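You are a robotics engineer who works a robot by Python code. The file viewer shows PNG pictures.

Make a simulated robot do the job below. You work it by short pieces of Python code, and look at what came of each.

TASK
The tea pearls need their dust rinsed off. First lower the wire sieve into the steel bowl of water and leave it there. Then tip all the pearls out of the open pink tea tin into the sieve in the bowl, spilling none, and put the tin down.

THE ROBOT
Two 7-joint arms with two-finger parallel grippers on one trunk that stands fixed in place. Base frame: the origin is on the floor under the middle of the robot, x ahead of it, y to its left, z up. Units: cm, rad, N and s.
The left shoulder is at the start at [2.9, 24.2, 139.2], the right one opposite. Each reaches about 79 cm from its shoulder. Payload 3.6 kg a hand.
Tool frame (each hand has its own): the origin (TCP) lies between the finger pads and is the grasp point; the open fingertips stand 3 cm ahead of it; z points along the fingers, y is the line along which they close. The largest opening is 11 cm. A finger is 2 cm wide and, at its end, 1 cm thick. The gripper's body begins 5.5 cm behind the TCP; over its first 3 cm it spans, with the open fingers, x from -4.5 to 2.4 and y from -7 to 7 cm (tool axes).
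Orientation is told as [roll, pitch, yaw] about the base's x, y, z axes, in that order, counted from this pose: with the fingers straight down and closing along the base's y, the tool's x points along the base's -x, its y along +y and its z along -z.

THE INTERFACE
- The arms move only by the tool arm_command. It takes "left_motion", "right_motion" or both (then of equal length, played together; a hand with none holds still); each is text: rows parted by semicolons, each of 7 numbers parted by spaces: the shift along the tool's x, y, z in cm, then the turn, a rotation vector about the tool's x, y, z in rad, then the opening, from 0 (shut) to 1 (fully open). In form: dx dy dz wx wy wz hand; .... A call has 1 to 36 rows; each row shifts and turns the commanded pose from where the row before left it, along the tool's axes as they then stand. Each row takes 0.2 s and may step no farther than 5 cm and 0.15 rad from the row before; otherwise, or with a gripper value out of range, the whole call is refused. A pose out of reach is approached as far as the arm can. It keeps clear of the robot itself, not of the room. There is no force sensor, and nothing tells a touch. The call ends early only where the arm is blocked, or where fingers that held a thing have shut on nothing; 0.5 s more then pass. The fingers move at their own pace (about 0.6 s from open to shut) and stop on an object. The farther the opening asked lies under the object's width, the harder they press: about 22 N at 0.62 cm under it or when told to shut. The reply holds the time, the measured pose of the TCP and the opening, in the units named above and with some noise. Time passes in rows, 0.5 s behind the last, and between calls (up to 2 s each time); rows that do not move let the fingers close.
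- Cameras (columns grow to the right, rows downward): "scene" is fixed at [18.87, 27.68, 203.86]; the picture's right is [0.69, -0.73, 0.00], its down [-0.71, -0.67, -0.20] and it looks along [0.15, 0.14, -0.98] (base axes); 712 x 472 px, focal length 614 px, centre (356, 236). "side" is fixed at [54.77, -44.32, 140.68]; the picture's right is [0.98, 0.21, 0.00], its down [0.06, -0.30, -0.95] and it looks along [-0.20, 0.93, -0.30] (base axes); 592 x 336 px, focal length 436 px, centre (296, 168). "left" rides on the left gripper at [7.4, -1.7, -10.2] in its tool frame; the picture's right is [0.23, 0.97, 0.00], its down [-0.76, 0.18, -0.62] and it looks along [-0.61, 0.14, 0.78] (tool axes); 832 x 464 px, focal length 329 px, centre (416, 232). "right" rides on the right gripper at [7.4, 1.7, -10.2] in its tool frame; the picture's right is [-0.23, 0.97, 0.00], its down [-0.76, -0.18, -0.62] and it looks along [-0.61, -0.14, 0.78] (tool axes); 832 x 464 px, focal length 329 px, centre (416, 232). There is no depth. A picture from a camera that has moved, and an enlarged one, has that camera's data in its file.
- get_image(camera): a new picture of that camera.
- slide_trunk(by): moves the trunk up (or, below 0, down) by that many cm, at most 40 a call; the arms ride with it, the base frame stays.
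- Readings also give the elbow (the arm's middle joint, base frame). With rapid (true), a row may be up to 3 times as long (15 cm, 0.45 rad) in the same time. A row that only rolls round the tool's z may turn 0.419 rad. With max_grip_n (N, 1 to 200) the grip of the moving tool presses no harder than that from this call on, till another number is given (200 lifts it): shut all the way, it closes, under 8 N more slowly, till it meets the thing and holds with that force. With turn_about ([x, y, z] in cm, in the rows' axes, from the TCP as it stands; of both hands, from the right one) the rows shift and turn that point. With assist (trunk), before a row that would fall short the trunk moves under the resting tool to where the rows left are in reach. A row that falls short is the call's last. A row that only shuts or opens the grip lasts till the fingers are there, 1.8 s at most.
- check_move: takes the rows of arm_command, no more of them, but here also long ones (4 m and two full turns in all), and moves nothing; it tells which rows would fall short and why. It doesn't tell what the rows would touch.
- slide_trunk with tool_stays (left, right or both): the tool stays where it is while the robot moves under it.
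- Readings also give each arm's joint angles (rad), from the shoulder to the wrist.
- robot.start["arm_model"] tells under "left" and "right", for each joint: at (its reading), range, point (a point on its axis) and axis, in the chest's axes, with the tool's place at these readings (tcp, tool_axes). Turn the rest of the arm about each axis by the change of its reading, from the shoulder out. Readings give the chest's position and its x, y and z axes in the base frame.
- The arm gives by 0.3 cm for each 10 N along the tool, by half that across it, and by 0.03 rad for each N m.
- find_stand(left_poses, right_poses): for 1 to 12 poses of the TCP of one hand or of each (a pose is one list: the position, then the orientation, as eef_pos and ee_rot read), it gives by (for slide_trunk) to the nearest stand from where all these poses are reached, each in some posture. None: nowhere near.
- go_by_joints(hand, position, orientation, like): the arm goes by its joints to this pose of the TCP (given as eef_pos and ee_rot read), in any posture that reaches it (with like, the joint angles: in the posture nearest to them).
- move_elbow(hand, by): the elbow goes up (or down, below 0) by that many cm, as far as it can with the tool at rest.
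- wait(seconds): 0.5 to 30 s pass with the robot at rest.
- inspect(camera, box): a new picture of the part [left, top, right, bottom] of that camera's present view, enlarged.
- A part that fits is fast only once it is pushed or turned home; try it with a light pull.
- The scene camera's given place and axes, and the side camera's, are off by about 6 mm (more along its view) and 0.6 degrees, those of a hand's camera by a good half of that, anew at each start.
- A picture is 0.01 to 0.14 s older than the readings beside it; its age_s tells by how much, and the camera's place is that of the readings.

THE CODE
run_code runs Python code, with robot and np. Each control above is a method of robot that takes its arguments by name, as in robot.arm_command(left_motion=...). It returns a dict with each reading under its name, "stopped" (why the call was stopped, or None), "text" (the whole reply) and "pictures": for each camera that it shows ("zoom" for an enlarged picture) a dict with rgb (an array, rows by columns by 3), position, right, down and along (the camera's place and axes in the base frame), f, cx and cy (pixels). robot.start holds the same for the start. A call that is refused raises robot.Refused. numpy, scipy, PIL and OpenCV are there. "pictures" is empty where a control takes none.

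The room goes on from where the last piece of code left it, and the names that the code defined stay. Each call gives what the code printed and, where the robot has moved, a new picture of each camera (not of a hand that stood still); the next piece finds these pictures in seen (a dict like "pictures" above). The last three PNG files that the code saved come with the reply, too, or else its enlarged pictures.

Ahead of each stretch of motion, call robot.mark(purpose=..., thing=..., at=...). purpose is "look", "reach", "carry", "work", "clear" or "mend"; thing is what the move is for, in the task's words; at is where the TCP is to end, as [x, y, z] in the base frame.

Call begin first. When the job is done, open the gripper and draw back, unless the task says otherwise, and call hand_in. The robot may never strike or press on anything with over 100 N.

Request:
begin()

```text
The code runs in /workdir/runs/start0.
time_s: 0.0
left_eef_pos: [30.49, 44.97, 140.12]
left_ee_rot: [-0.001, 0.0, 0.001]
left_opening: 10.98
left_joint angles: [0.225, 2.342, -0.136, 1.901, 2.857, -1.737, 0.679]
left_elbow: [1.79, 46.81, 160.88]
right_eef_pos: [41.0, 2.43, 140.44]
right_ee_rot: [0.001, -0.001, 0.001]
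right_opening: 11.01
right_joint angles: [2.162, 0.086, -1.681, 1.342, -1.681, 2.021, -2.569]
right_elbow: [29.84, -23.94, 155.95]
trunk travel left (down, up): [-50.6, 25.7]
chest position: [0.95, -0.1, 139.19]
chest axes: [[0.9997, 0.0, -0.0262], [0.0, 1.0, -0.0002], [0.0262, 0.0002, 0.9997]]
at 0 s; pictures: scene, right, left, side
```

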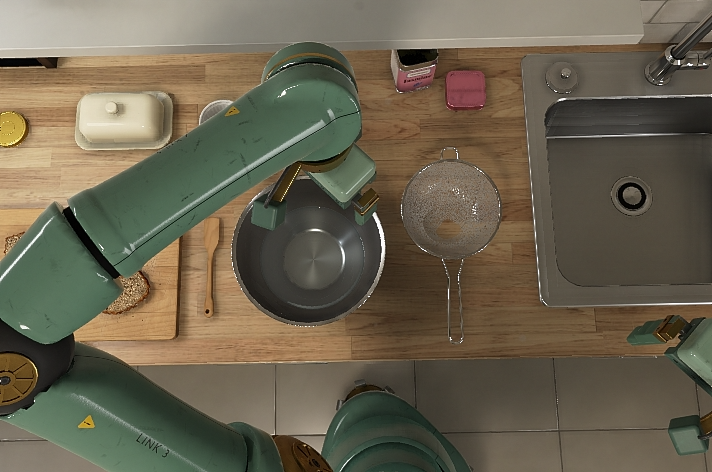

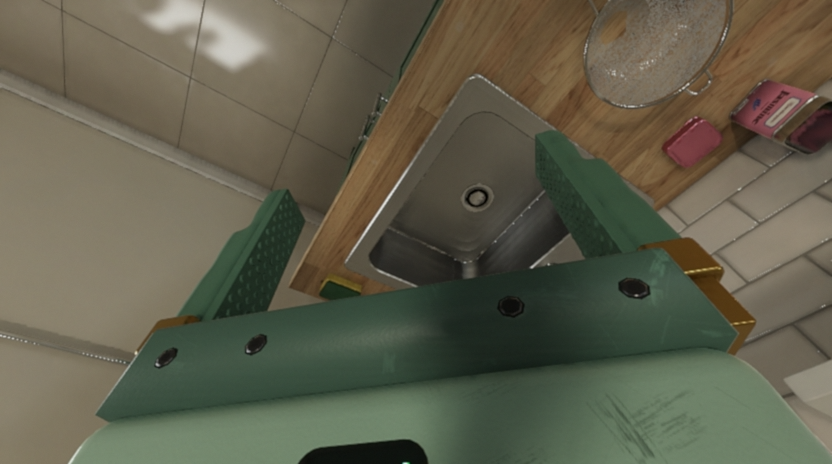

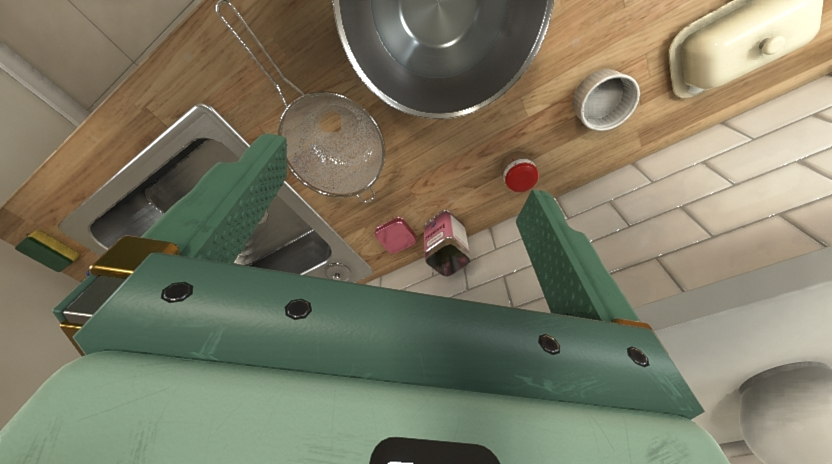

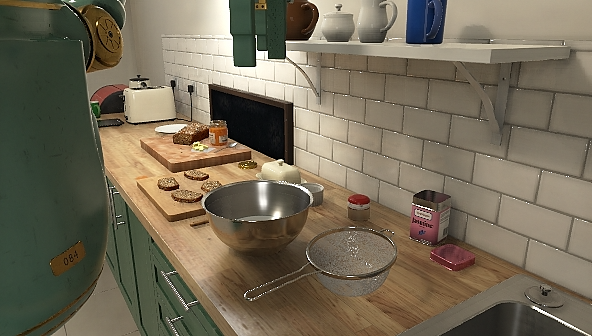

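```python
import os, json
from PIL import Image
print(robot.start.keys())
for k,v in robot.start.items():
    if k!='pictures': print(k, v)
P0=robot.start['pictures']
for k,v in P0.items():
    print(k,{a:b for a,b in v.items() if a!='rgb'})
def zoom(cam,box,name):
    r=robot.inspect(camera=cam,box=box)
    p=r['pictures']['zoom']
    Image.fromarray(p['rgb']).save(name+'.png')
    print(name,p['rgb'].shape,{a:b for a,b in p.items() if a!='rgb'})
    return p
Z={}
Z['s1']=zoom('side',[190,160,410,310],'s1')
Z['s2']=zoom('side',[390,175,490,275],'s2')
Z['c1']=zoom('scene',[380,130,530,360],'c1')
```

```text
dict_keys(['stopped', 'text', 'time_s', 'left_eef_pos', 'left_ee_rot', 'left_opening', 'left_joint angles', 'left_elbow', 'right_eef_pos', 'right_ee_rot', 'right_opening', 'right_joint angles', 'right_elbow', 'trunk travel left (down, up)', 'chest position', 'chest axes', 'pictures', 'arm_model'])
stopped None
text time_s: 0.0
left_eef_pos: [30.49, 44.97, 140.12]
left_ee_rot: [-0.001, 0.0, 0.001]
left_opening: 10.98
left_joint angles: [0.225, 2.342, -0.136, 1.901, 2.857, -1.737, 0.679]
left_elbow: [1.79, 46.81, 160.88]
right_eef_pos: [41.0, 2.43, 140.44]
right_ee_rot: [0.001, -0.001, 0.001]
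right_opening: 11.01
right_joint angles: [2.162, 0.086, -1.681, 1.342, -1.681, 2.021, -2.569]
right_elbow: [29.84, -23.94, 155.95]
trunk travel left (down, up): [-50.6, 25.7]
chest position: [0.95, -0.1, 139.19]
chest axes: [[0.9997, 0.0, -0.0262], [0.0, 1.0, -0.0002], [0.0262, 0.0002, 0.9997]]
time_s 0.0
left_eef_pos [30.49, 44.97, 140.12]
left_ee_rot [-0.001, 0.0, 0.001]
left_opening 10.98
left_joint angles [0.225, 2.342, -0.136, 1.901, 2.857, -1.737, 0.679]
left_elbow [1.79, 46.81, 160.88]
right_eef_pos [41.0, 2.43, 140.44]
right_ee_rot [0.001, -0.001, 0.001]
right_opening 11.01
right_joint angles [2.162, 0.086, -1.681, 1.342, -1.681, 2.021, -2.569]
right_elbow [29.84, -23.94, 155.95]
trunk travel left (down, up) [-50.6, 25.7]
chest position [0.95, -0.1, 139.19]
chest axes [[0.9997, 0.0, -0.0262], [0.0, 1.0, -0.0002], [0.0262, 0.0002, 0.9997]]
arm_model {'left': {'at': [0.22427, 2.34153, -0.13579, 1.90101, 2.85745, -1.7359, 0.67806], 'range': [[-1.15192, 2.96706], [-0.40143, 2.56563], [-2.56563, 2.56563], [0.03491, 2.51327], [-2.86234, 2.86234], [-2.86234, 2.86234], [-3.00197, 3.00197]], 'point': [[1.95, 17.34, 0.03], [1.95, 24.14, 0.03], [0.5, 30.86, 6.39], [-0.01, 46.8, 21.59], [9.57, 47.54, 22.65], [28.85, 44.74, 20.67], [29.0, 44.74, 15.18]], 'axis': [[0.0, -1.0, -0.0002], [0.9749, 0.0, 0.2227], [0.1552, -0.7173, -0.6793], [0.0263, 0.6903, -0.723], [-0.9845, 0.1433, 0.101], [-0.5564, -0.6743, 0.4856], [-0.0263, -0.0002, 0.9997]], 'slides': [False, False, False, False, False, False, False], 'tcp': [29.35, 44.74, 1.68], 'tool_axes': [[-0.9997, 0.0003, -0.0263], [0.0003, 1.0, 0.0002], [0.0263, 0.0002, -0.9997]]}, 'right': {'at': [2.16281, 0.08622, -1.68093, 1.34129, -1.68093, 2.02022, -2.56895], 'range': [[-1.15192, 2.96706], [-0.40143, 2.56563], [-2.56563, 2.56563],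 [0.03491, 2.51327], [-2.86234, 2.86234], [-2.86234, 2.86234], [-3.00197, 3.00197]], 'point': [[1.95, -17.4, 0.02], [1.95, -24.2, 0.02], [9.69, -25.01, 5.23], [28.13, -24.0, 17.25], [33.31, -16.2, 19.63], [39.52, 2.3, 21.29], [39.66, 2.31, 15.79]], 'axis': [[0.0, -1.0, -0.0002], [0.5583, 0.0002, -0.8297], [0.8266, -0.0863, 0.5562], [-0.547, 0.1093, 0.8299], [0.3169, 0.9447, 0.0845], [-0.4563, 0.7283, -0.5113], [0.0253, 0.0008, -0.9997]], 'slides': [False, False, False, False, False, False, False], 'tcp': [40.0, 2.32, 2.29], 'tool_axes': [[-0.9997, 0.0001, -0.0253], [0.0001, 1.0, 0.0008], [0.0253, 0.0008, -0.9997]]}}
scene {'position': array([ 18.87,  27.68, 203.86]), 'right': array([ 0.6856, -0.728 ,  0.    ]), 'down': array([-0.7131, -0.6717, -0.2007]), 'along': array([ 0.1461,  0.1376, -0.9796]), 'f': 614.4, 'cx': 356.0, 'cy': 236.0, 'age_s': 0.101}
right {'position': array([ 33.78,   4.15, 150.77]), 'right': array([0.227 , 0.9739, 0.002 ]), 'down': array([ 0.762 , -0.179 ,  0.6224]), 'along': array([ 0.6064, -0.1397, -0.7828]), 'f': 329.1, 'cx': 416.0, 'cy': 232.0, 'age_s': 0.109}
left {'position': array([ 23.06,  43.11, 150.37]), 'right': array([-2.267e-01,  9.740e-01,  1.000e-04]), 'down': array([0.7618, 0.1773, 0.6232]), 'along': array([ 0.607 ,  0.1413, -0.7821]), 'f': 329.1, 'cx': 416.0, 'cy': 232.0, 'age_s': 0.092}
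side {'position': array([ 54.77, -44.32, 140.68]), 'right': array([0.9774, 0.2116, 0.    ]), 'down': array([ 0.0641, -0.2959, -0.9531]), 'along': array([-0.2016,  0.9315, -0.3027]), 'f': 435.7, 'cx': 296.0, 'cy': 168.0, 'age_s': 0.096}
s1 (336, 592, 3) {'position': array([ 54.77, -44.32, 140.68]), 'right': array([0.9774, 0.2116, 0.    ]), 'down': array([ 0.0641, -0.2959, -0.9531]), 'along': array([-0.2016,  0.9315, -0.3027]), 'f': 976.1, 'cx': 287.0, 'cy': 17.9, 'age_s': 0.096}
s2 (336, 592, 3) {'position': array([ 54.77, -44.32, 140.68]), 'right': array([0.9774, 0.2116, 0.    ]), 'down': array([ 0.0641, -0.2959, -0.9531]), 'along': array([-0.2016,  0.9315, -0.3027]), 'f': 1464.1, 'cx': -187.8, 'cy': -23.5, 'age_s': 0.096}
c1 (472, 712, 3) {'position': array([ 18.87,  27.68, 203.86]), 'right': array([ 0.6856, -0.728 ,  0.    ]), 'down': array([-0.7131, -0.6717, -0.2007]), 'along': array([ 0.1461,  0.1376, -0.9796]), 'f': 1260.8, 'cx': 152.8, 'cy': 217.5, 'age_s': 0.101}
at 0 s; pictures: s1.png, s2.png, c1.png
```

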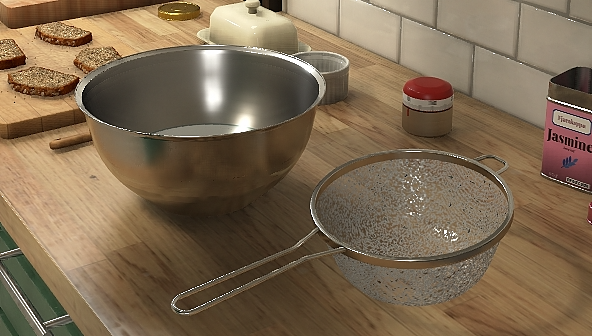

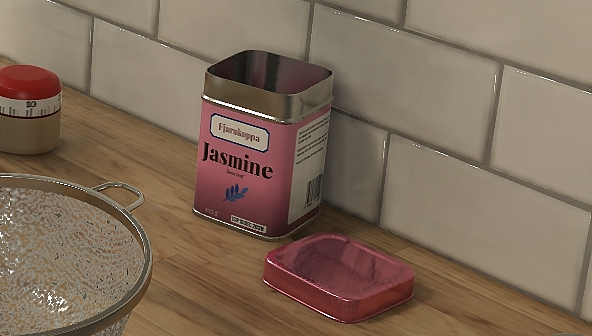

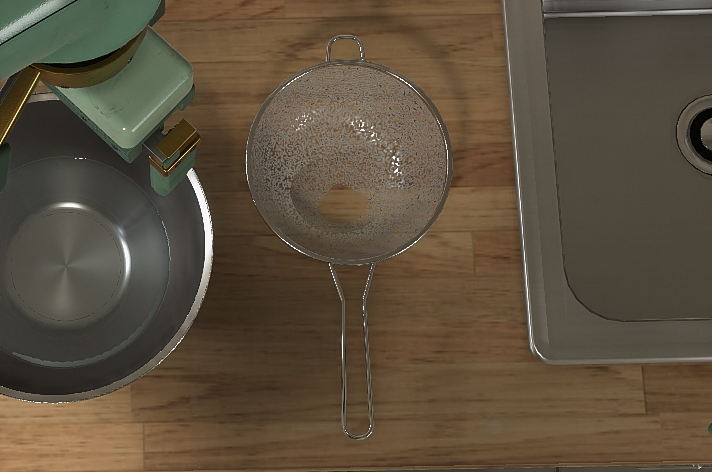

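```python
Z['c2']=zoom('scene',[380,30,500,120],'c2')
Z['l1']=zoom('left',[360,190,500,290],'l1')
Z['r1']=zoom('right',[652,60,832,180],'r1')
```

```text
c2 (472, 712, 3) {'position': array([ 18.87,  27.68, 203.86]), 'right': array([ 0.6856, -0.728 ,  0.    ]), 'down': array([-0.7131, -0.6717, -0.2007]), 'along': array([ 0.1461,  0.1376, -0.9796]), 'f': 3222.1, 'cx': -84.5, 'cy': 1080.4, 'age_s': 0.101}
l1 (464, 832, 3) {'position': array([ 23.06,  43.11, 150.37]), 'right': array([-2.267e-01,  9.740e-01,  1.000e-04]), 'down': array([0.7618, 0.1773, 0.6232]), 'along': array([ 0.607 ,  0.1413, -0.7821]), 'f': 1526.9, 'cx': 351.0, 'cy': 194.9, 'age_s': 0.092}
r1 (464, 832, 3) {'position': array([ 33.78,   4.15, 150.77]), 'right': array([0.227 , 0.9739, 0.002 ]), 'down': array([ 0.762 , -0.179 ,  0.6224]), 'along': array([ 0.6064, -0.1397, -0.7828]), 'f': 1272.4, 'cx': -776.5, 'cy': 665.1, 'age_s': 0.109}
at 0 s; pictures: c2.png, l1.png, r1.png
```

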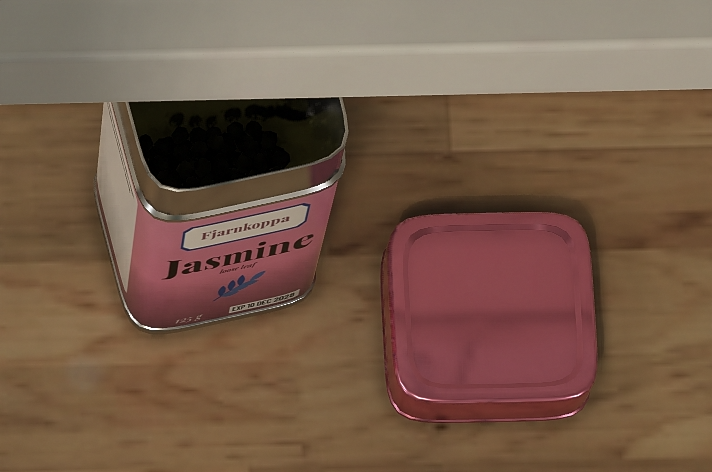

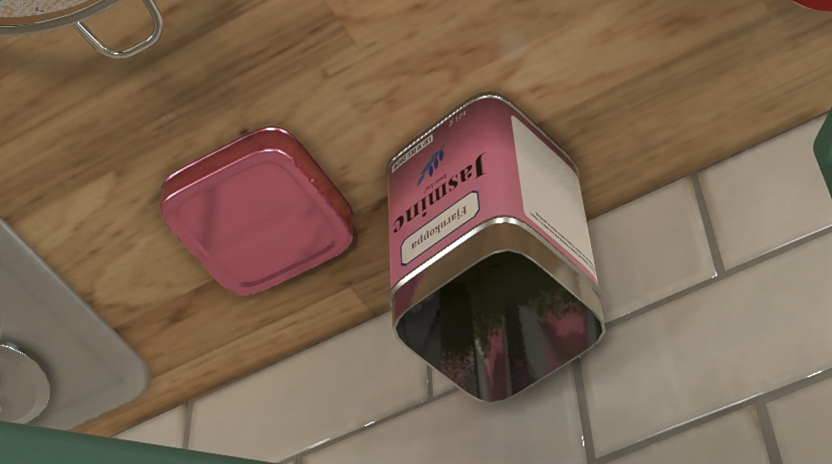

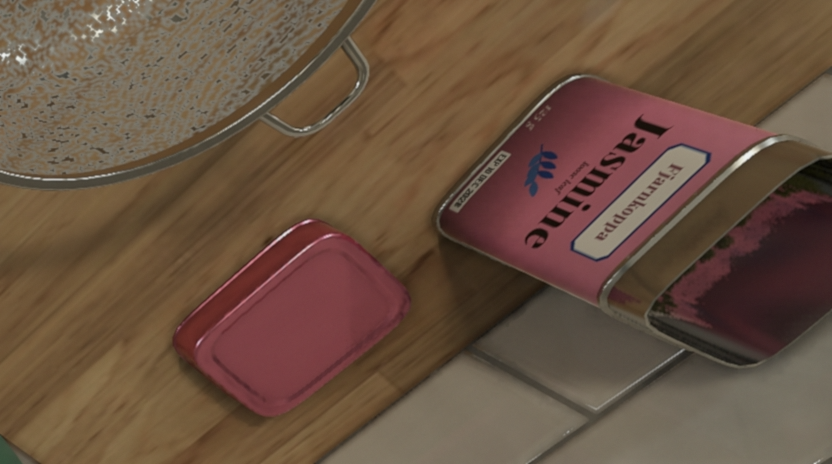

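```python
Z['c3']=zoom('scene',[210,160,410,340],'c3')
Z['l2']=zoom('left',[190,0,410,220],'l2')
Z['r2']=zoom('right',[560,0,760,120],'r2')
```

```text
c3 (472, 712, 3) {'position': array([ 18.87,  27.68, 203.86]), 'right': array([ 0.6856, -0.728 ,  0.    ]), 'down': array([-0.7131, -0.6717, -0.2007]), 'along': array([ 0.1461,  0.1376, -0.9796]), 'f': 1611.1, 'cx': 476.6, 'cy': 199.3, 'age_s': 0.101}
l2 (464, 832, 3) {'position': array([ 23.06,  43.11, 150.37]), 'right': array([-2.267e-01,  9.740e-01,  1.000e-04]), 'down': array([0.7618, 0.1773, 0.6232]), 'along': array([ 0.607 ,  0.1413, -0.7821]), 'f': 694.1, 'cx': 660.7, 'cy': 489.3, 'age_s': 0.092}
r2 (464, 832, 3) {'position': array([ 33.78,   4.15, 150.77]), 'right': array([0.227 , 0.9739, 0.002 ]), 'down': array([ 0.762 , -0.179 ,  0.6224]), 'along': array([ 0.6064, -0.1397, -0.7828]), 'f': 1272.4, 'cx': -527.5, 'cy': 897.1, 'age_s': 0.109}
at 0 s; pictures: c3.png, l2.png, r2.png
```

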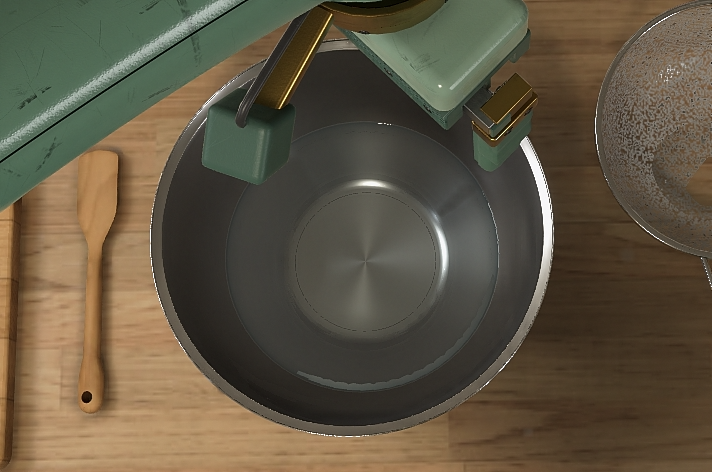

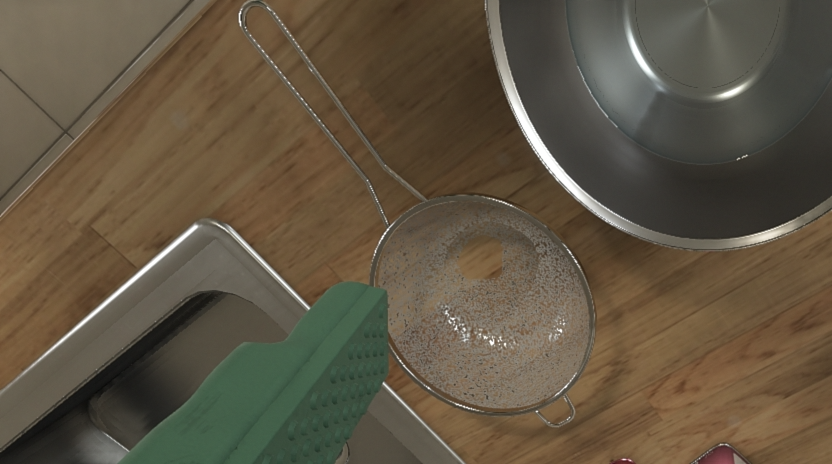

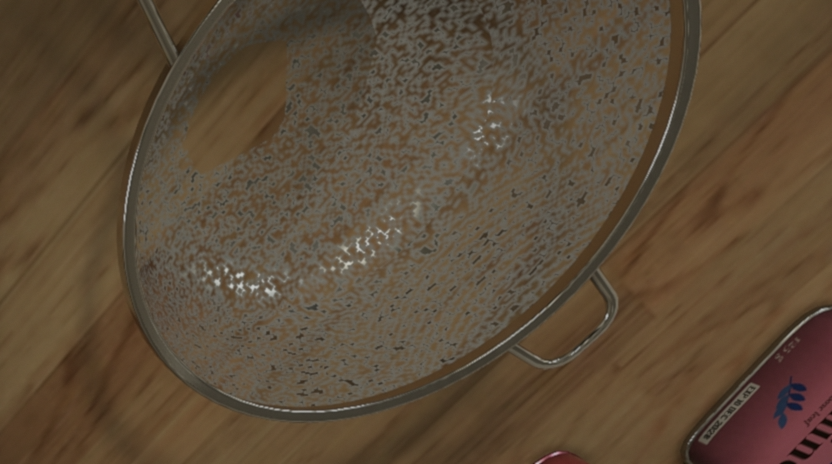

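```python
from scipy.spatial.transform import Rotation as Rot
from scipy.optimize import least_squares
np.set_printoptions(precision=2,suppress=True,linewidth=150)
for k in P0: Z[k]=P0[k]
def ray(p,uv):
    d=np.array(p['along'])+np.array(p['right'])*(uv[0]-p['cx'])/p['f']+np.array(p['down'])*(uv[1]-p['cy'])/p['f']
    return np.array(p['position'],float),d/np.linalg.norm(d)
def proj(p,X):
    d=np.asarray(X,float)-p['position']
    z=d@p['along']
    return np.stack([p['cx']+p['f']*(d@p['right'])/z,p['cy']+p['f']*(d@p['down'])/z],-1)
def tri(obs,ZZ=None):
    ZZ=ZZ or Z
    A=np.zeros((3,3));b=np.zeros(3)
    for k,uv in obs:
        o,d=ray(ZZ[k],uv);M=np.eye(3)-np.outer(d,d);A+=M;b+=M@o
    X=np.linalg.solve(A,b)
    res=[]
    for k,uv in obs:
        o,d=ray(ZZ[k],uv);res.append(np.linalg.norm(np.cross(X-o,d)))
    return X,np.array(res)
def onz(p,uv,z):
    o,d=ray(p,uv);return o+d*(z-o[2])/d[2]
OBS={
'htip':[('c1',(358,437)),('s1',(176,309)),('l2',(246,5))],
'hook':[('c1',(345,37)),('l2',(563,423)),('r2',(589,345)),('s2',(133,188)),('r1',(338,113)),('l1',(142,47))],
'hookL':[('c1',(327,61)),('l2',(565,396)),('r2',(593,270)),('s2',(92,189))],
'hookR':[('c1',(363,60)),('l2',(537,411)),('r2',(512,346)),('s2',(126,209))],
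'hbL':[('c1',(330,264)),('l2',(426,200)),('s1',(318,230))],
'hbR':[('c1',(374,264)),('l2',(388,226)),('s1',(343,250))],
'hkL':[('c1',(342,299)),('l2',(386,168)),('s1',(297,247))],
'hkR':[('c1',(365,299)),('l2',(367,181)),('s1',(308,257))],
'tinleaf':[('c2',(240,285)),('l1',(432,163)),('r1',(543,168)),('s2',(235,193))],
'tinexp':[('c2',(264,302)),('l1',(412,153)),('r1',(480,182)),('s2',(248,224))],
'tinlabel':[('c2',(245,228)),('l1',(440,229)),('r1',(641,202)),('s2',(239,132))],
}
for k,o in OBS.items():
    X,r=tri(o);print(k,X,r)
```

```text
htip [32.69 17.62 96.19] [0.47 0.16 0.4 ]
hook [ 56.84  42.1  100.11] [1.14 0.25 0.29 0.12 0.25 0.47]
hookL [54.28 41.56 99.96] [0.89 0.57 0.45 0.05]
hookR [56.47 39.42 99.84] [0.95 0.6  0.41 0.08]
hbL [41.78 29.32 97.62] [0.61 0.53 0.24]
hbR [44.38 26.58 97.57] [0.61 0.53 0.22]
hkL [40.35 26.52 97.37] [0.53 0.48 0.15]
hkR [41.61 25.13 97.39] [0.6  0.53 0.18]
tinleaf [64.32 55.82 94.03] [1.22 0.74 0.57 0.16]
tinexp [65.39 55.21 91.97] [1.15 0.73 0.49 0.17]
tinlabel [64.2  55.96 98.75] [1.13 0.73 0.52 0.17]
at 0 s; pictures: none, as the robot has not moved
```

```python
import cv2, pickle
SZ={'scene':(712,472),'side':(592,336),'left':(832,464),'right':(832,464)}
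def mosaic(cam,n=4,cols=None,rows=None):
    W,H=SZ[cam]
    base=robot.get_image(camera=cam)['pictures'][cam]
    out=cv2.resize(base['rgb'],(W*n,H*n),interpolation=cv2.INTER_CUBIC)
    for i in (cols if cols is not None else range(n)):
        for j in (rows if rows is not None else range(n)):
            box=[i*W//n,j*H//n,(i+1)*W//n,(j+1)*H//n]
            p=robot.inspect(camera=cam,box=box)['pictures']['zoom']
            out[j*H:(j+1)*H,i*W:(i+1)*W]=p['rgb']
    q=dict(base);q['rgb']=out;q['f']=base['f']*n;q['cx']=base['cx']*n;q['cy']=base['cy']*n
    print(cam,p['f'],q['f'],p['cx'],p['cy'],base['position'],p['position'],p['along'])
    return q
M={c:mosaic(c) for c in SZ}
for c in M: Image.fromarray(M[c]['rgb']).save('M_'+c+'.jpg',quality=95)
print(os.getcwd())
```

```text
scene 2457.6 2457.6 -712.0 -472.0 [ 18.87  27.68 203.86] [ 18.87  27.68 203.86] [ 0.15  0.14 -0.98]
side 1743.0 1742.8 -592.0 -336.0 [ 54.77 -44.32 140.68] [ 54.77 -44.32 140.68] [-0.2   0.93 -0.3 ]
left 1316.3 1316.4 -832.0 -464.0 [ 23.06  43.11 150.37] [ 23.06  43.11 150.37] [ 0.61  0.14 -0.78]
right 1316.3 1316.4 -832.0 -464.0 [ 33.78   4.15 150.77] [ 33.78   4.15 150.77] [ 0.61 -0.14 -0.78]
/workdir/runs/start0
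at 0 s; pictures: 076_zoom.png, 077_zoom.png, 078_zoom.png
```

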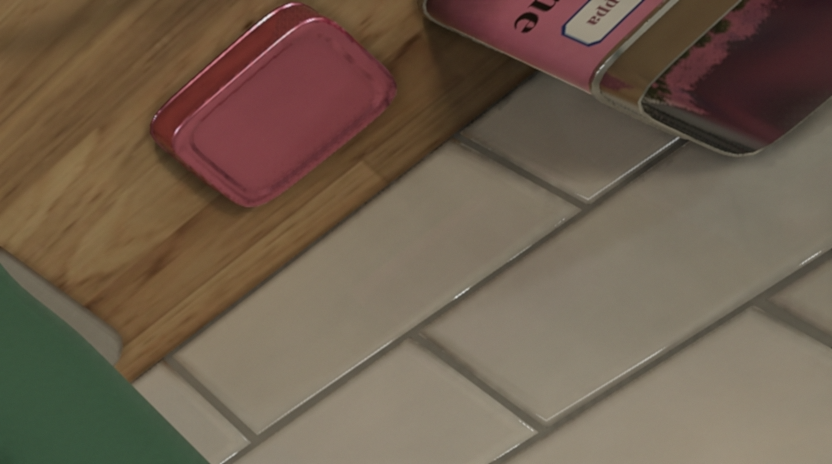

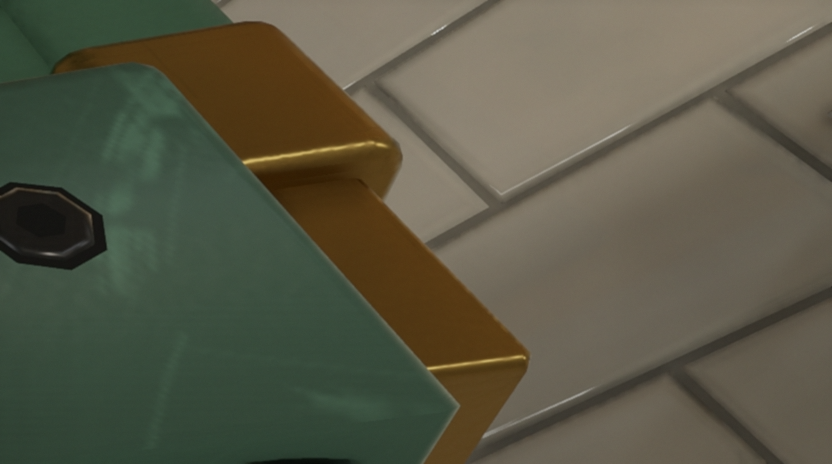

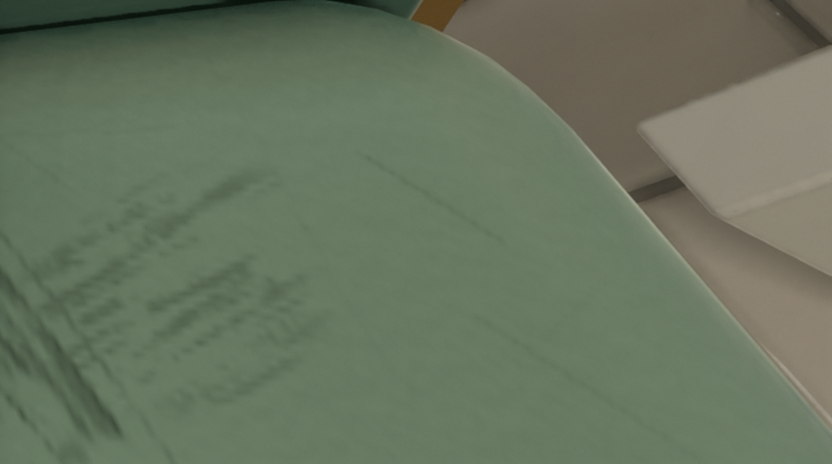

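View /workdir/runs/start0/M_side.jpg

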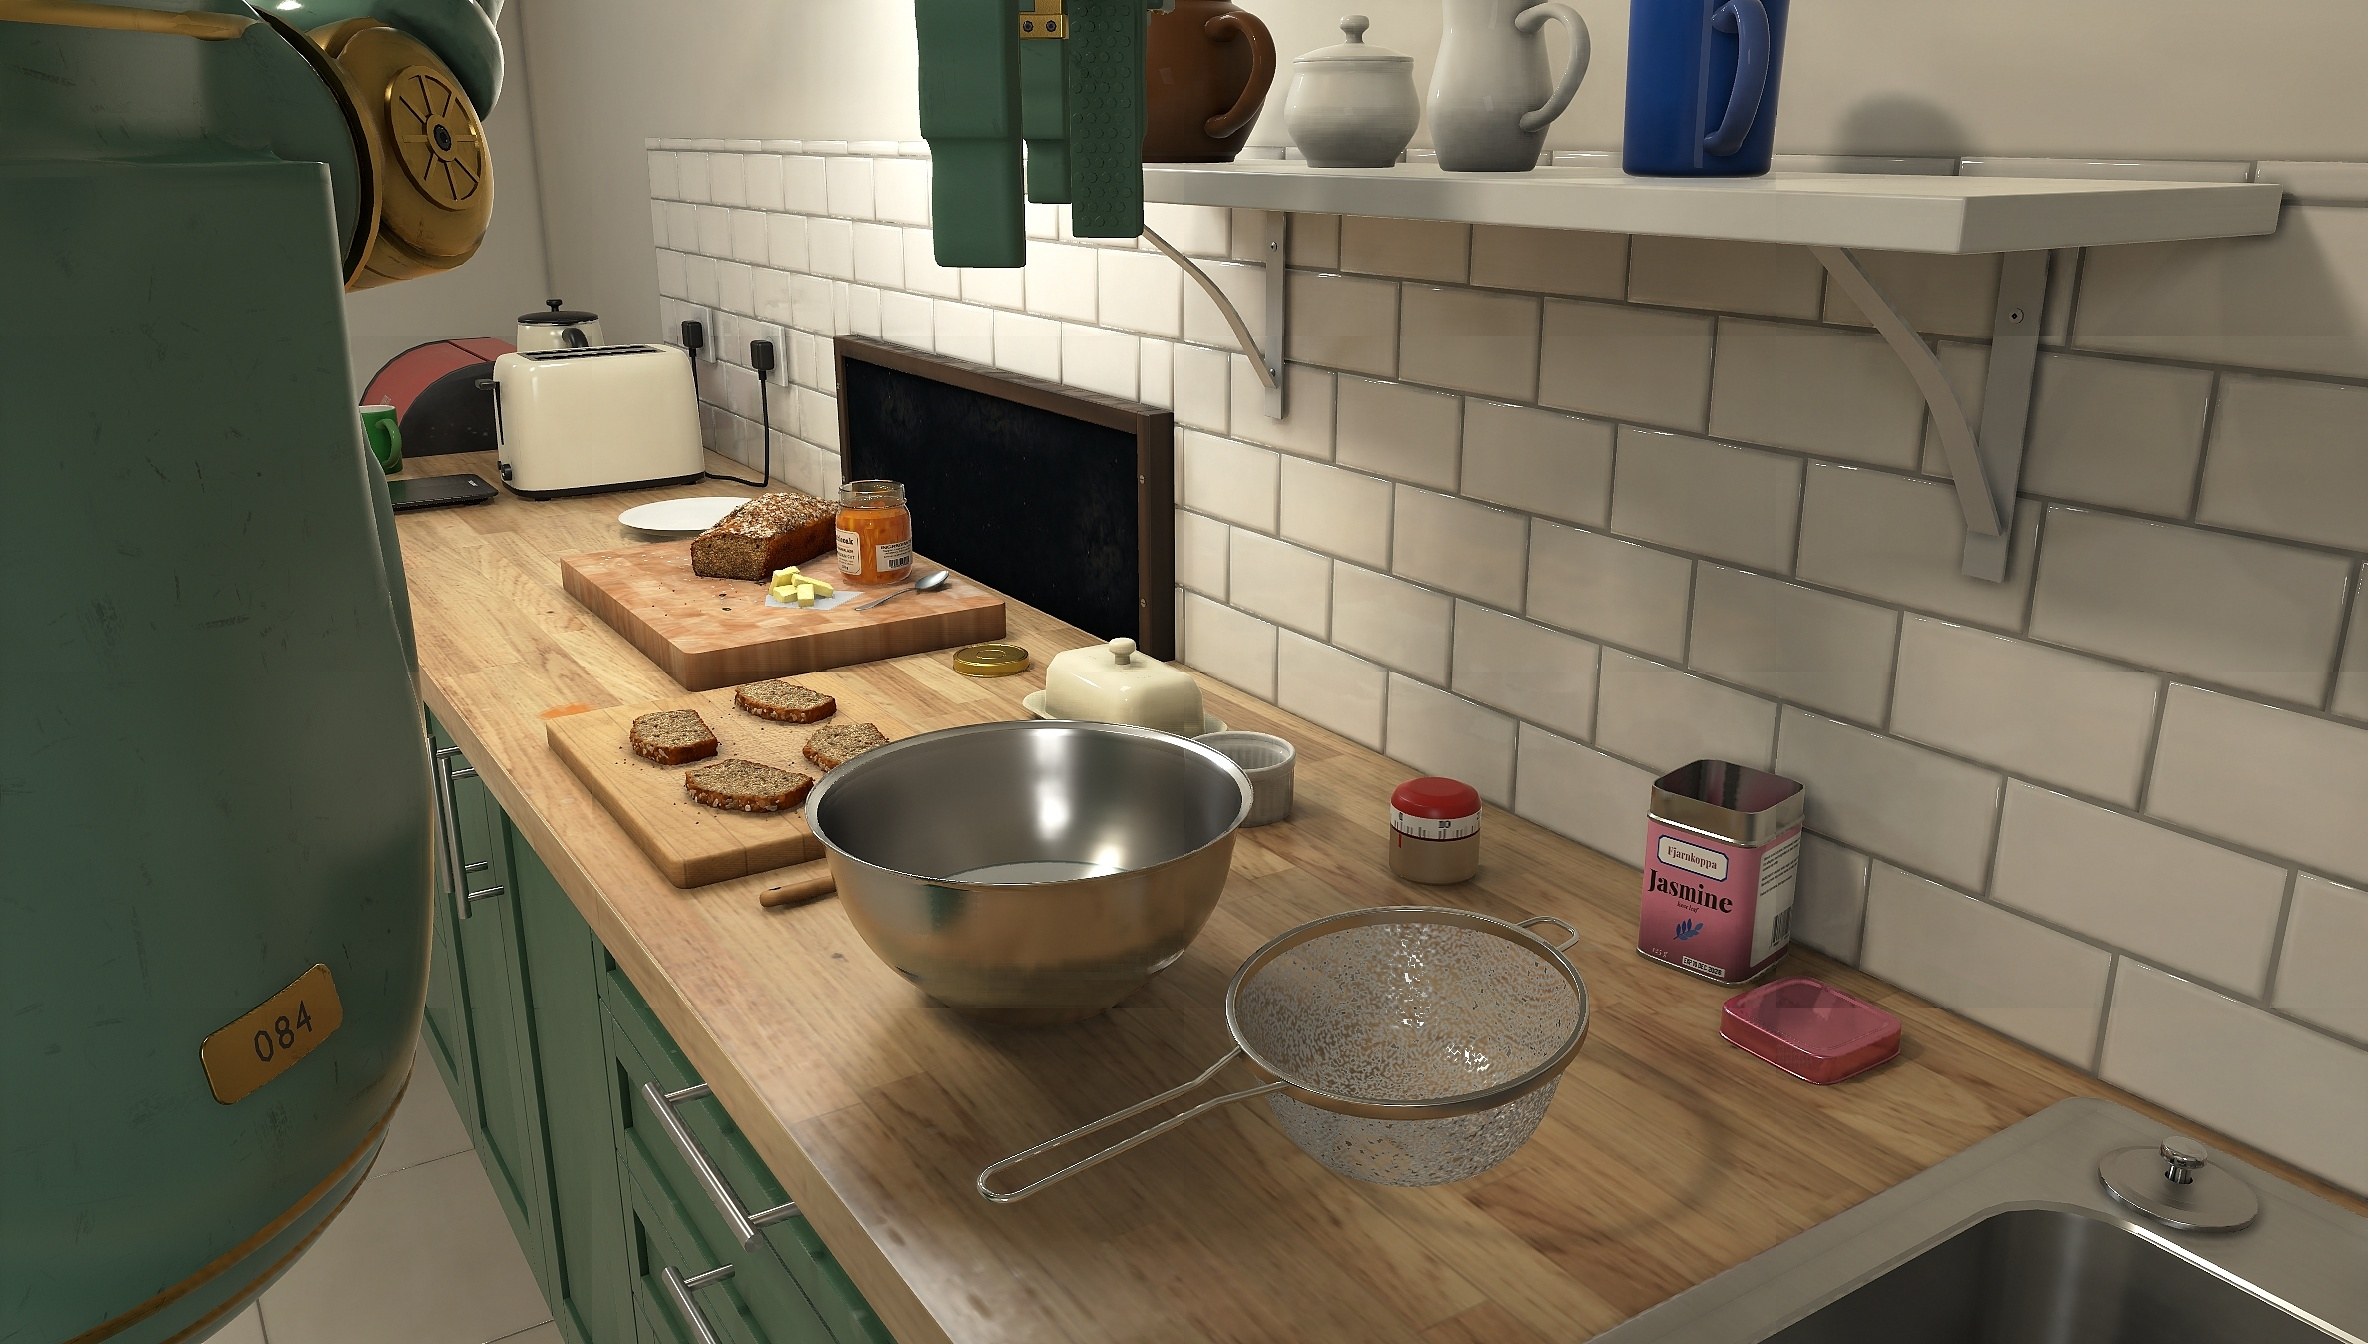

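```python
ang=np.radians(44.3)
def setframe(a):
    global EU,EV,EZ,C2B,ang
    ang=a
    EV=np.array([np.cos(a),np.sin(a),0]);EU=np.array([np.sin(a),-np.cos(a),0]);EZ=np.array([0,0,1.]);C2B=np.stack([EU,EV,EZ],1)
setframe(ang)
def toB(c): return np.asarray(c,float)@C2B.T
def toC(b): return np.asarray(b,float)@C2B
def ortho(p,z,u0=-50,u1=50,v0=15,v1=100,s=10):
    uu,vv=np.meshgrid(u0+(np.arange(int((u1-u0)*s))+.5)/s,v1-(np.arange(int((v1-v0)*s))+.5)/s)
    X=toB(np.stack([uu,vv,np.full_like(uu,z)],-1))
    px=proj(p,X)-0.5
    return cv2.remap(p['rgb'],px[...,0].astype('f4'),px[...,1].astype('f4'),cv2.INTER_LINEAR),X
O={c:ortho(M[c],91.0)[0] for c in M}
Image.fromarray(np.vstack([np.hstack([O['scene'],O['side']]),np.hstack([O['left'],O['right']])])).save('o.png')
```

```text
at 0 s; pictures: o.png
```

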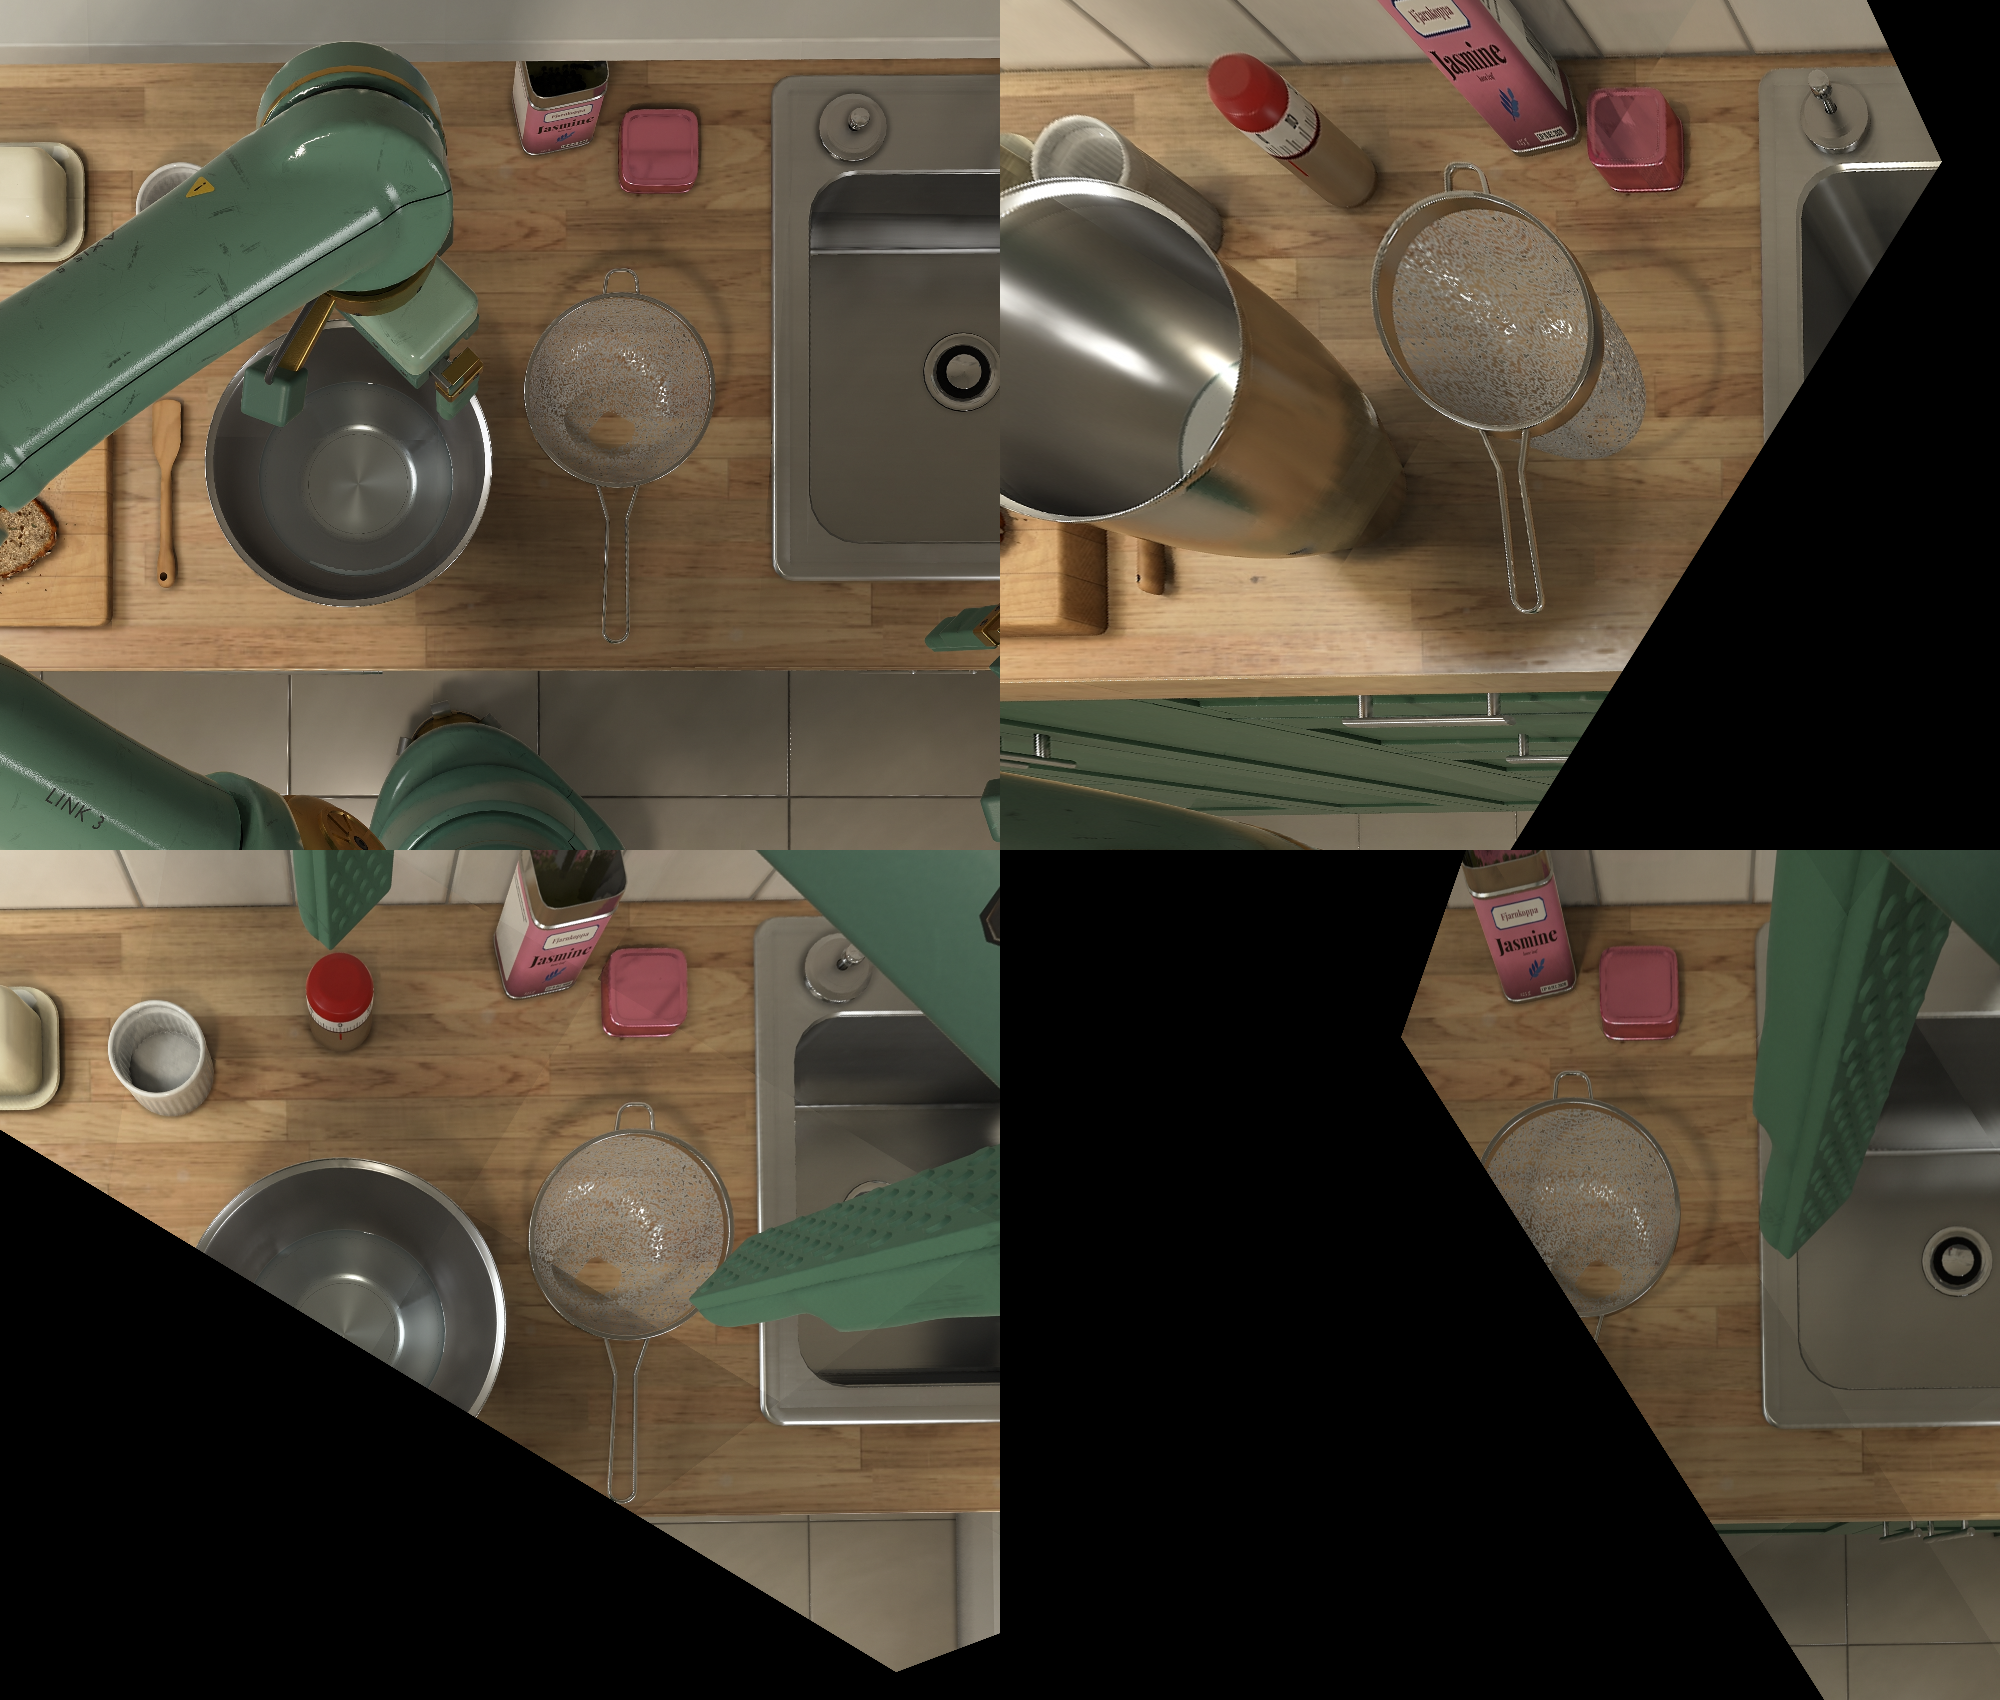

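```python
def hp(im):
    g=np.log(cv2.cvtColor(im,cv2.COLOR_RGB2GRAY).astype('f4')+10)
    return cv2.GaussianBlur(g,(0,0),1.0)-cv2.GaussianBlur(g,(0,0),6)
def woodmask(im):
    h=cv2.cvtColor(cv2.GaussianBlur(im,(0,0),1),cv2.COLOR_RGB2HSV)
    m=(h[...,0]>7)&(h[...,0]<22)&(h[...,1]>75)&(h[...,2]>50)
    return cv2.erode(m.astype('u1'),np.ones((13,13),'u1'))>0
def match(pa,pb,z=91.0,w=28,sr=26,thr=0.6,step=25):
    A,X=ortho(pa,z);B,_=ortho(pb,z)
    ha,hb=hp(A),hp(B);ma,mb=woodmask(A),woodmask(B)
    out=[]
    for y in range(w+sr,A.shape[0]-w-sr,step):
        for x in range(w+sr,A.shape[1]-w-sr,step):
            if not ma[y-w:y+w+1,x-w:x+w+1].all(): continue
            r=cv2.matchTemplate(hb[y-w-sr:y+w+sr+1,x-w-sr:x+w+sr+1],ha[y-w:y+w+1,x-w:x+w+1],cv2.TM_CCOEFF_NORMED)
            j,i=np.unravel_index(r.argmax(),r.shape)
            if r.max()<thr or min(i,j)==0 or max(i,j)==2*sr: continue
            yy,xx=y+j-sr,x+i-sr
            if not mb[yy-w:yy+w+1,xx-w:xx+w+1].all(): continue
            dx=0.5*(r[j,i-1]-r[j,i+1])/(r[j,i-1]-2*r[j,i]+r[j,i+1]);dy=0.5*(r[j-1,i]-r[j+1,i])/(r[j-1,i]-2*r[j,i]+r[j+1,i])
            Xa=X[y,x];Xb=X[yy,xx]+EU*dx/10-EV*dy/10
            out.append((proj(pa,Xa),proj(pb,Xb),r.max(),toC(Xa),toC(Xb-Xa)))
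    return out
MT={}
for a,b in [('scene','side'),('scene','left'),('scene','right'),('left','side'),('left','right'),('right','side')]:
    MT[a,b]=match(M[a],M[b]);d=np.array([m[4] for m in MT[a,b]])
    print(a,b,len(d),np.median(d,0),d.std(0))
R0=np.diag([-1.,1,-1])
def Rof(rpy): return Rot.from_euler('xyz',rpy).as_matrix()@R0
def rpyof(R): return Rot.from_matrix(R@R0.T).as_euler('xyz')
S=robot.start
tiles=[]
for c in ['left','right']:
    R=Rof(S[c+'_ee_rot']);p=np.array(S[c+'_eef_pos'])
    print(c,'cam in tool',R.T@(M[c]['position']-p))
    for sy in (-1,1):
        pts=[proj(M[c],p+R@np.array([sx,sy*5.5,3])) for sx in (-1,1)]+[proj(M[c],p+R@np.array([1,sy*6.5,3]))]
        c0=np.mean(pts[:2],0).astype(int)-120
        t=cv2.resize(M[c]['rgb'][c0[1]:c0[1]+240,c0[0]:c0[0]+240],None,fx=2,fy=2).copy()
        for q in pts: cv2.circle(t,tuple(((q-c0)*2).astype(int).tolist()),3,(255,0,0),-1)
        print(c,sy,c0,pts);tiles.append(t)
Image.fromarray(np.vstack([np.hstack(tiles[:2]),np.hstack(tiles[2:])])).save('f.png')
R=Rof(S['right_ee_rot']);p=np.array(S['right_eef_pos'])
for q in [(1,-6.5,3),(-1,-6.5,3),(-1,-5.5,3),(1,5.5,3),(-1,5.5,3),(-1,6.5,3)]: print(q,proj(M['side'],p+R@np.array(q)),proj(M['scene'],p+R@np.array(q)))
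R=Rof(S['left_ee_rot']);p=np.array(S['left_eef_pos'])
for q in [(1,-6.5,3),(-1,-6.5,3),(1,5.5,3),(-1,5.5,3)]: print(q,proj(M['side'],p+R@np.array(q)),proj(M['scene'],p+R@np.array(q)))
```

```text
scene side 16 [-0.93  0.03  0.  ] [0.46 0.46 0.  ]
scene left 38 [-1.55  0.47  0.  ] [0.47 0.1  0.  ]
scene right 21 [-1.08  0.18  0.  ] [0.54 0.09 0.  ]
left side 9 [ 1.   -0.84  0.  ] [0.16 0.13 0.  ]
left right 11 [ 0.1  -0.34  0.  ] [0.69 0.03 0.  ]
right side 5 [ 0.48 -0.19  0.  ] [0.01 0.01 0.  ]
left cam in tool [  7.43  -1.86 -10.25]
left -1 [1064  507] [array([1183.6,  710.4]), array([1184.4 ,  545.29]), array([1085.17,  524.29])]
left 1 [1998  697] [array([2082.78,  885.09]), array([2154.82,  750.62]), array([2233.35,  767.24])]
right cam in tool [  7.21   1.74 -10.34]
right -1 [1092  680] [array([1248.61,  868.92]), array([1176.14,  732.38]), array([1097.21,  749.52])]
right 1 [2032  484] [array([2152.56,  688.48]), array([2151.93,  520.46]), array([2251.74,  498.78])]
(1, -6.5, 3) [935.55 261.6 ] [2872.76 1698.42]
(-1, -6.5, 3) [1016.12  262.92] [2918.73 1640.24]
(-1, -5.5, 3) [1028.59  259.67] [2887.66 1613.07]
(1, 5.5, 3) [1072.    230.77] [2508.06 1377.01]
(-1, 5.5, 3) [1136.39  231.57] [2554.49 1321.7 ]
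(-1, 6.5, 3) [1144.13  229.55] [2524.96 1295.87]
(1, -6.5, 3) [1033.65  196.37] [1403.64  892.65]
(-1, -6.5, 3) [1074.04  196.75] [1452.73  841.8 ]
(1, 5.5, 3) [1098.08  187.37] [1097.43  611.55]
(-1, 5.5, 3) [1133.94  187.67] [1146.63  563.07]
at 0 s; pictures: f.png
```

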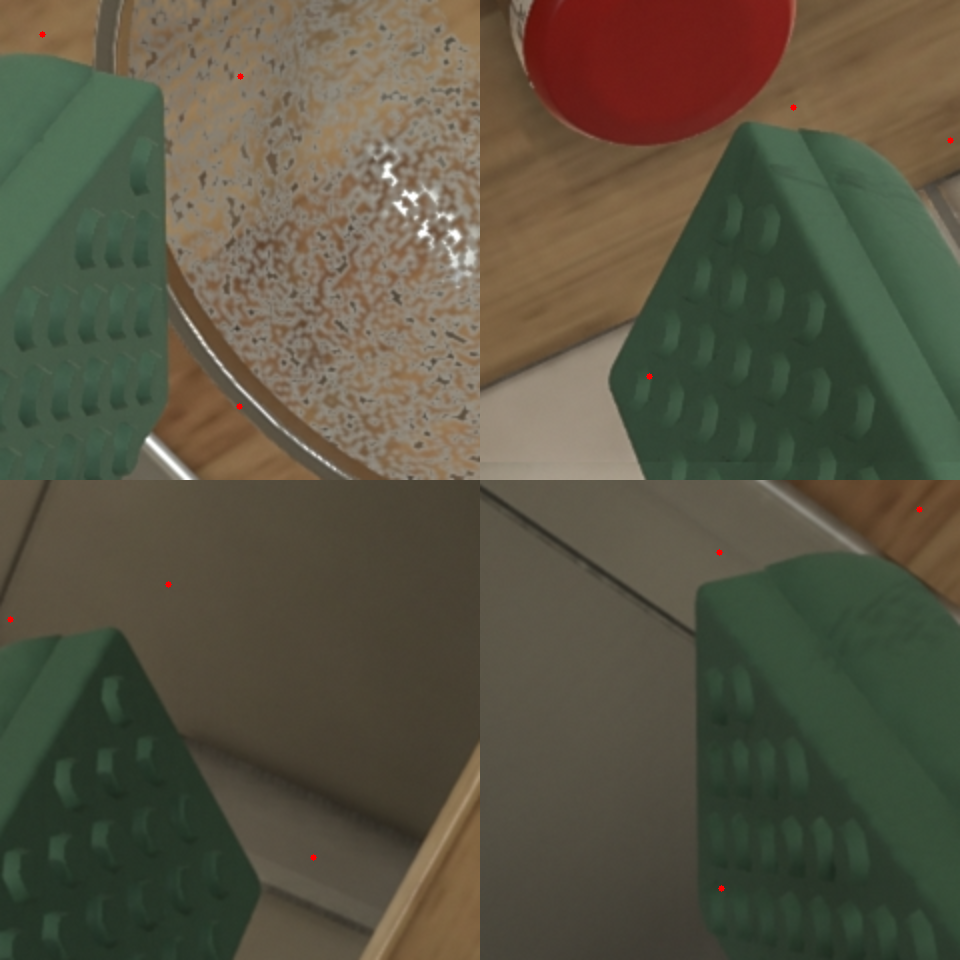

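```python
def readings(n=8):
    rs=[robot.get_image(camera='side') for _ in range(n)]
    return rs
rs=readings(3)
print(rs[0].keys()); print(rs[0]['text'])
for r in rs: print(r.get('left_eef_pos'),r.get('right_eef_pos'))
r=robot.check_move(right_motion='0 0 1 0 0 0 1');print({k:v for k,v in r.items()})
```

```text
dict_keys(['stopped', 'text', 'taken', 'pictures'])
taken
None None
None None
None None
{'stopped': None, 'text': 'every row is in reach', 'every row is in reach': '', 'pictures': {}}
at 0 s; pictures: scene, side
```

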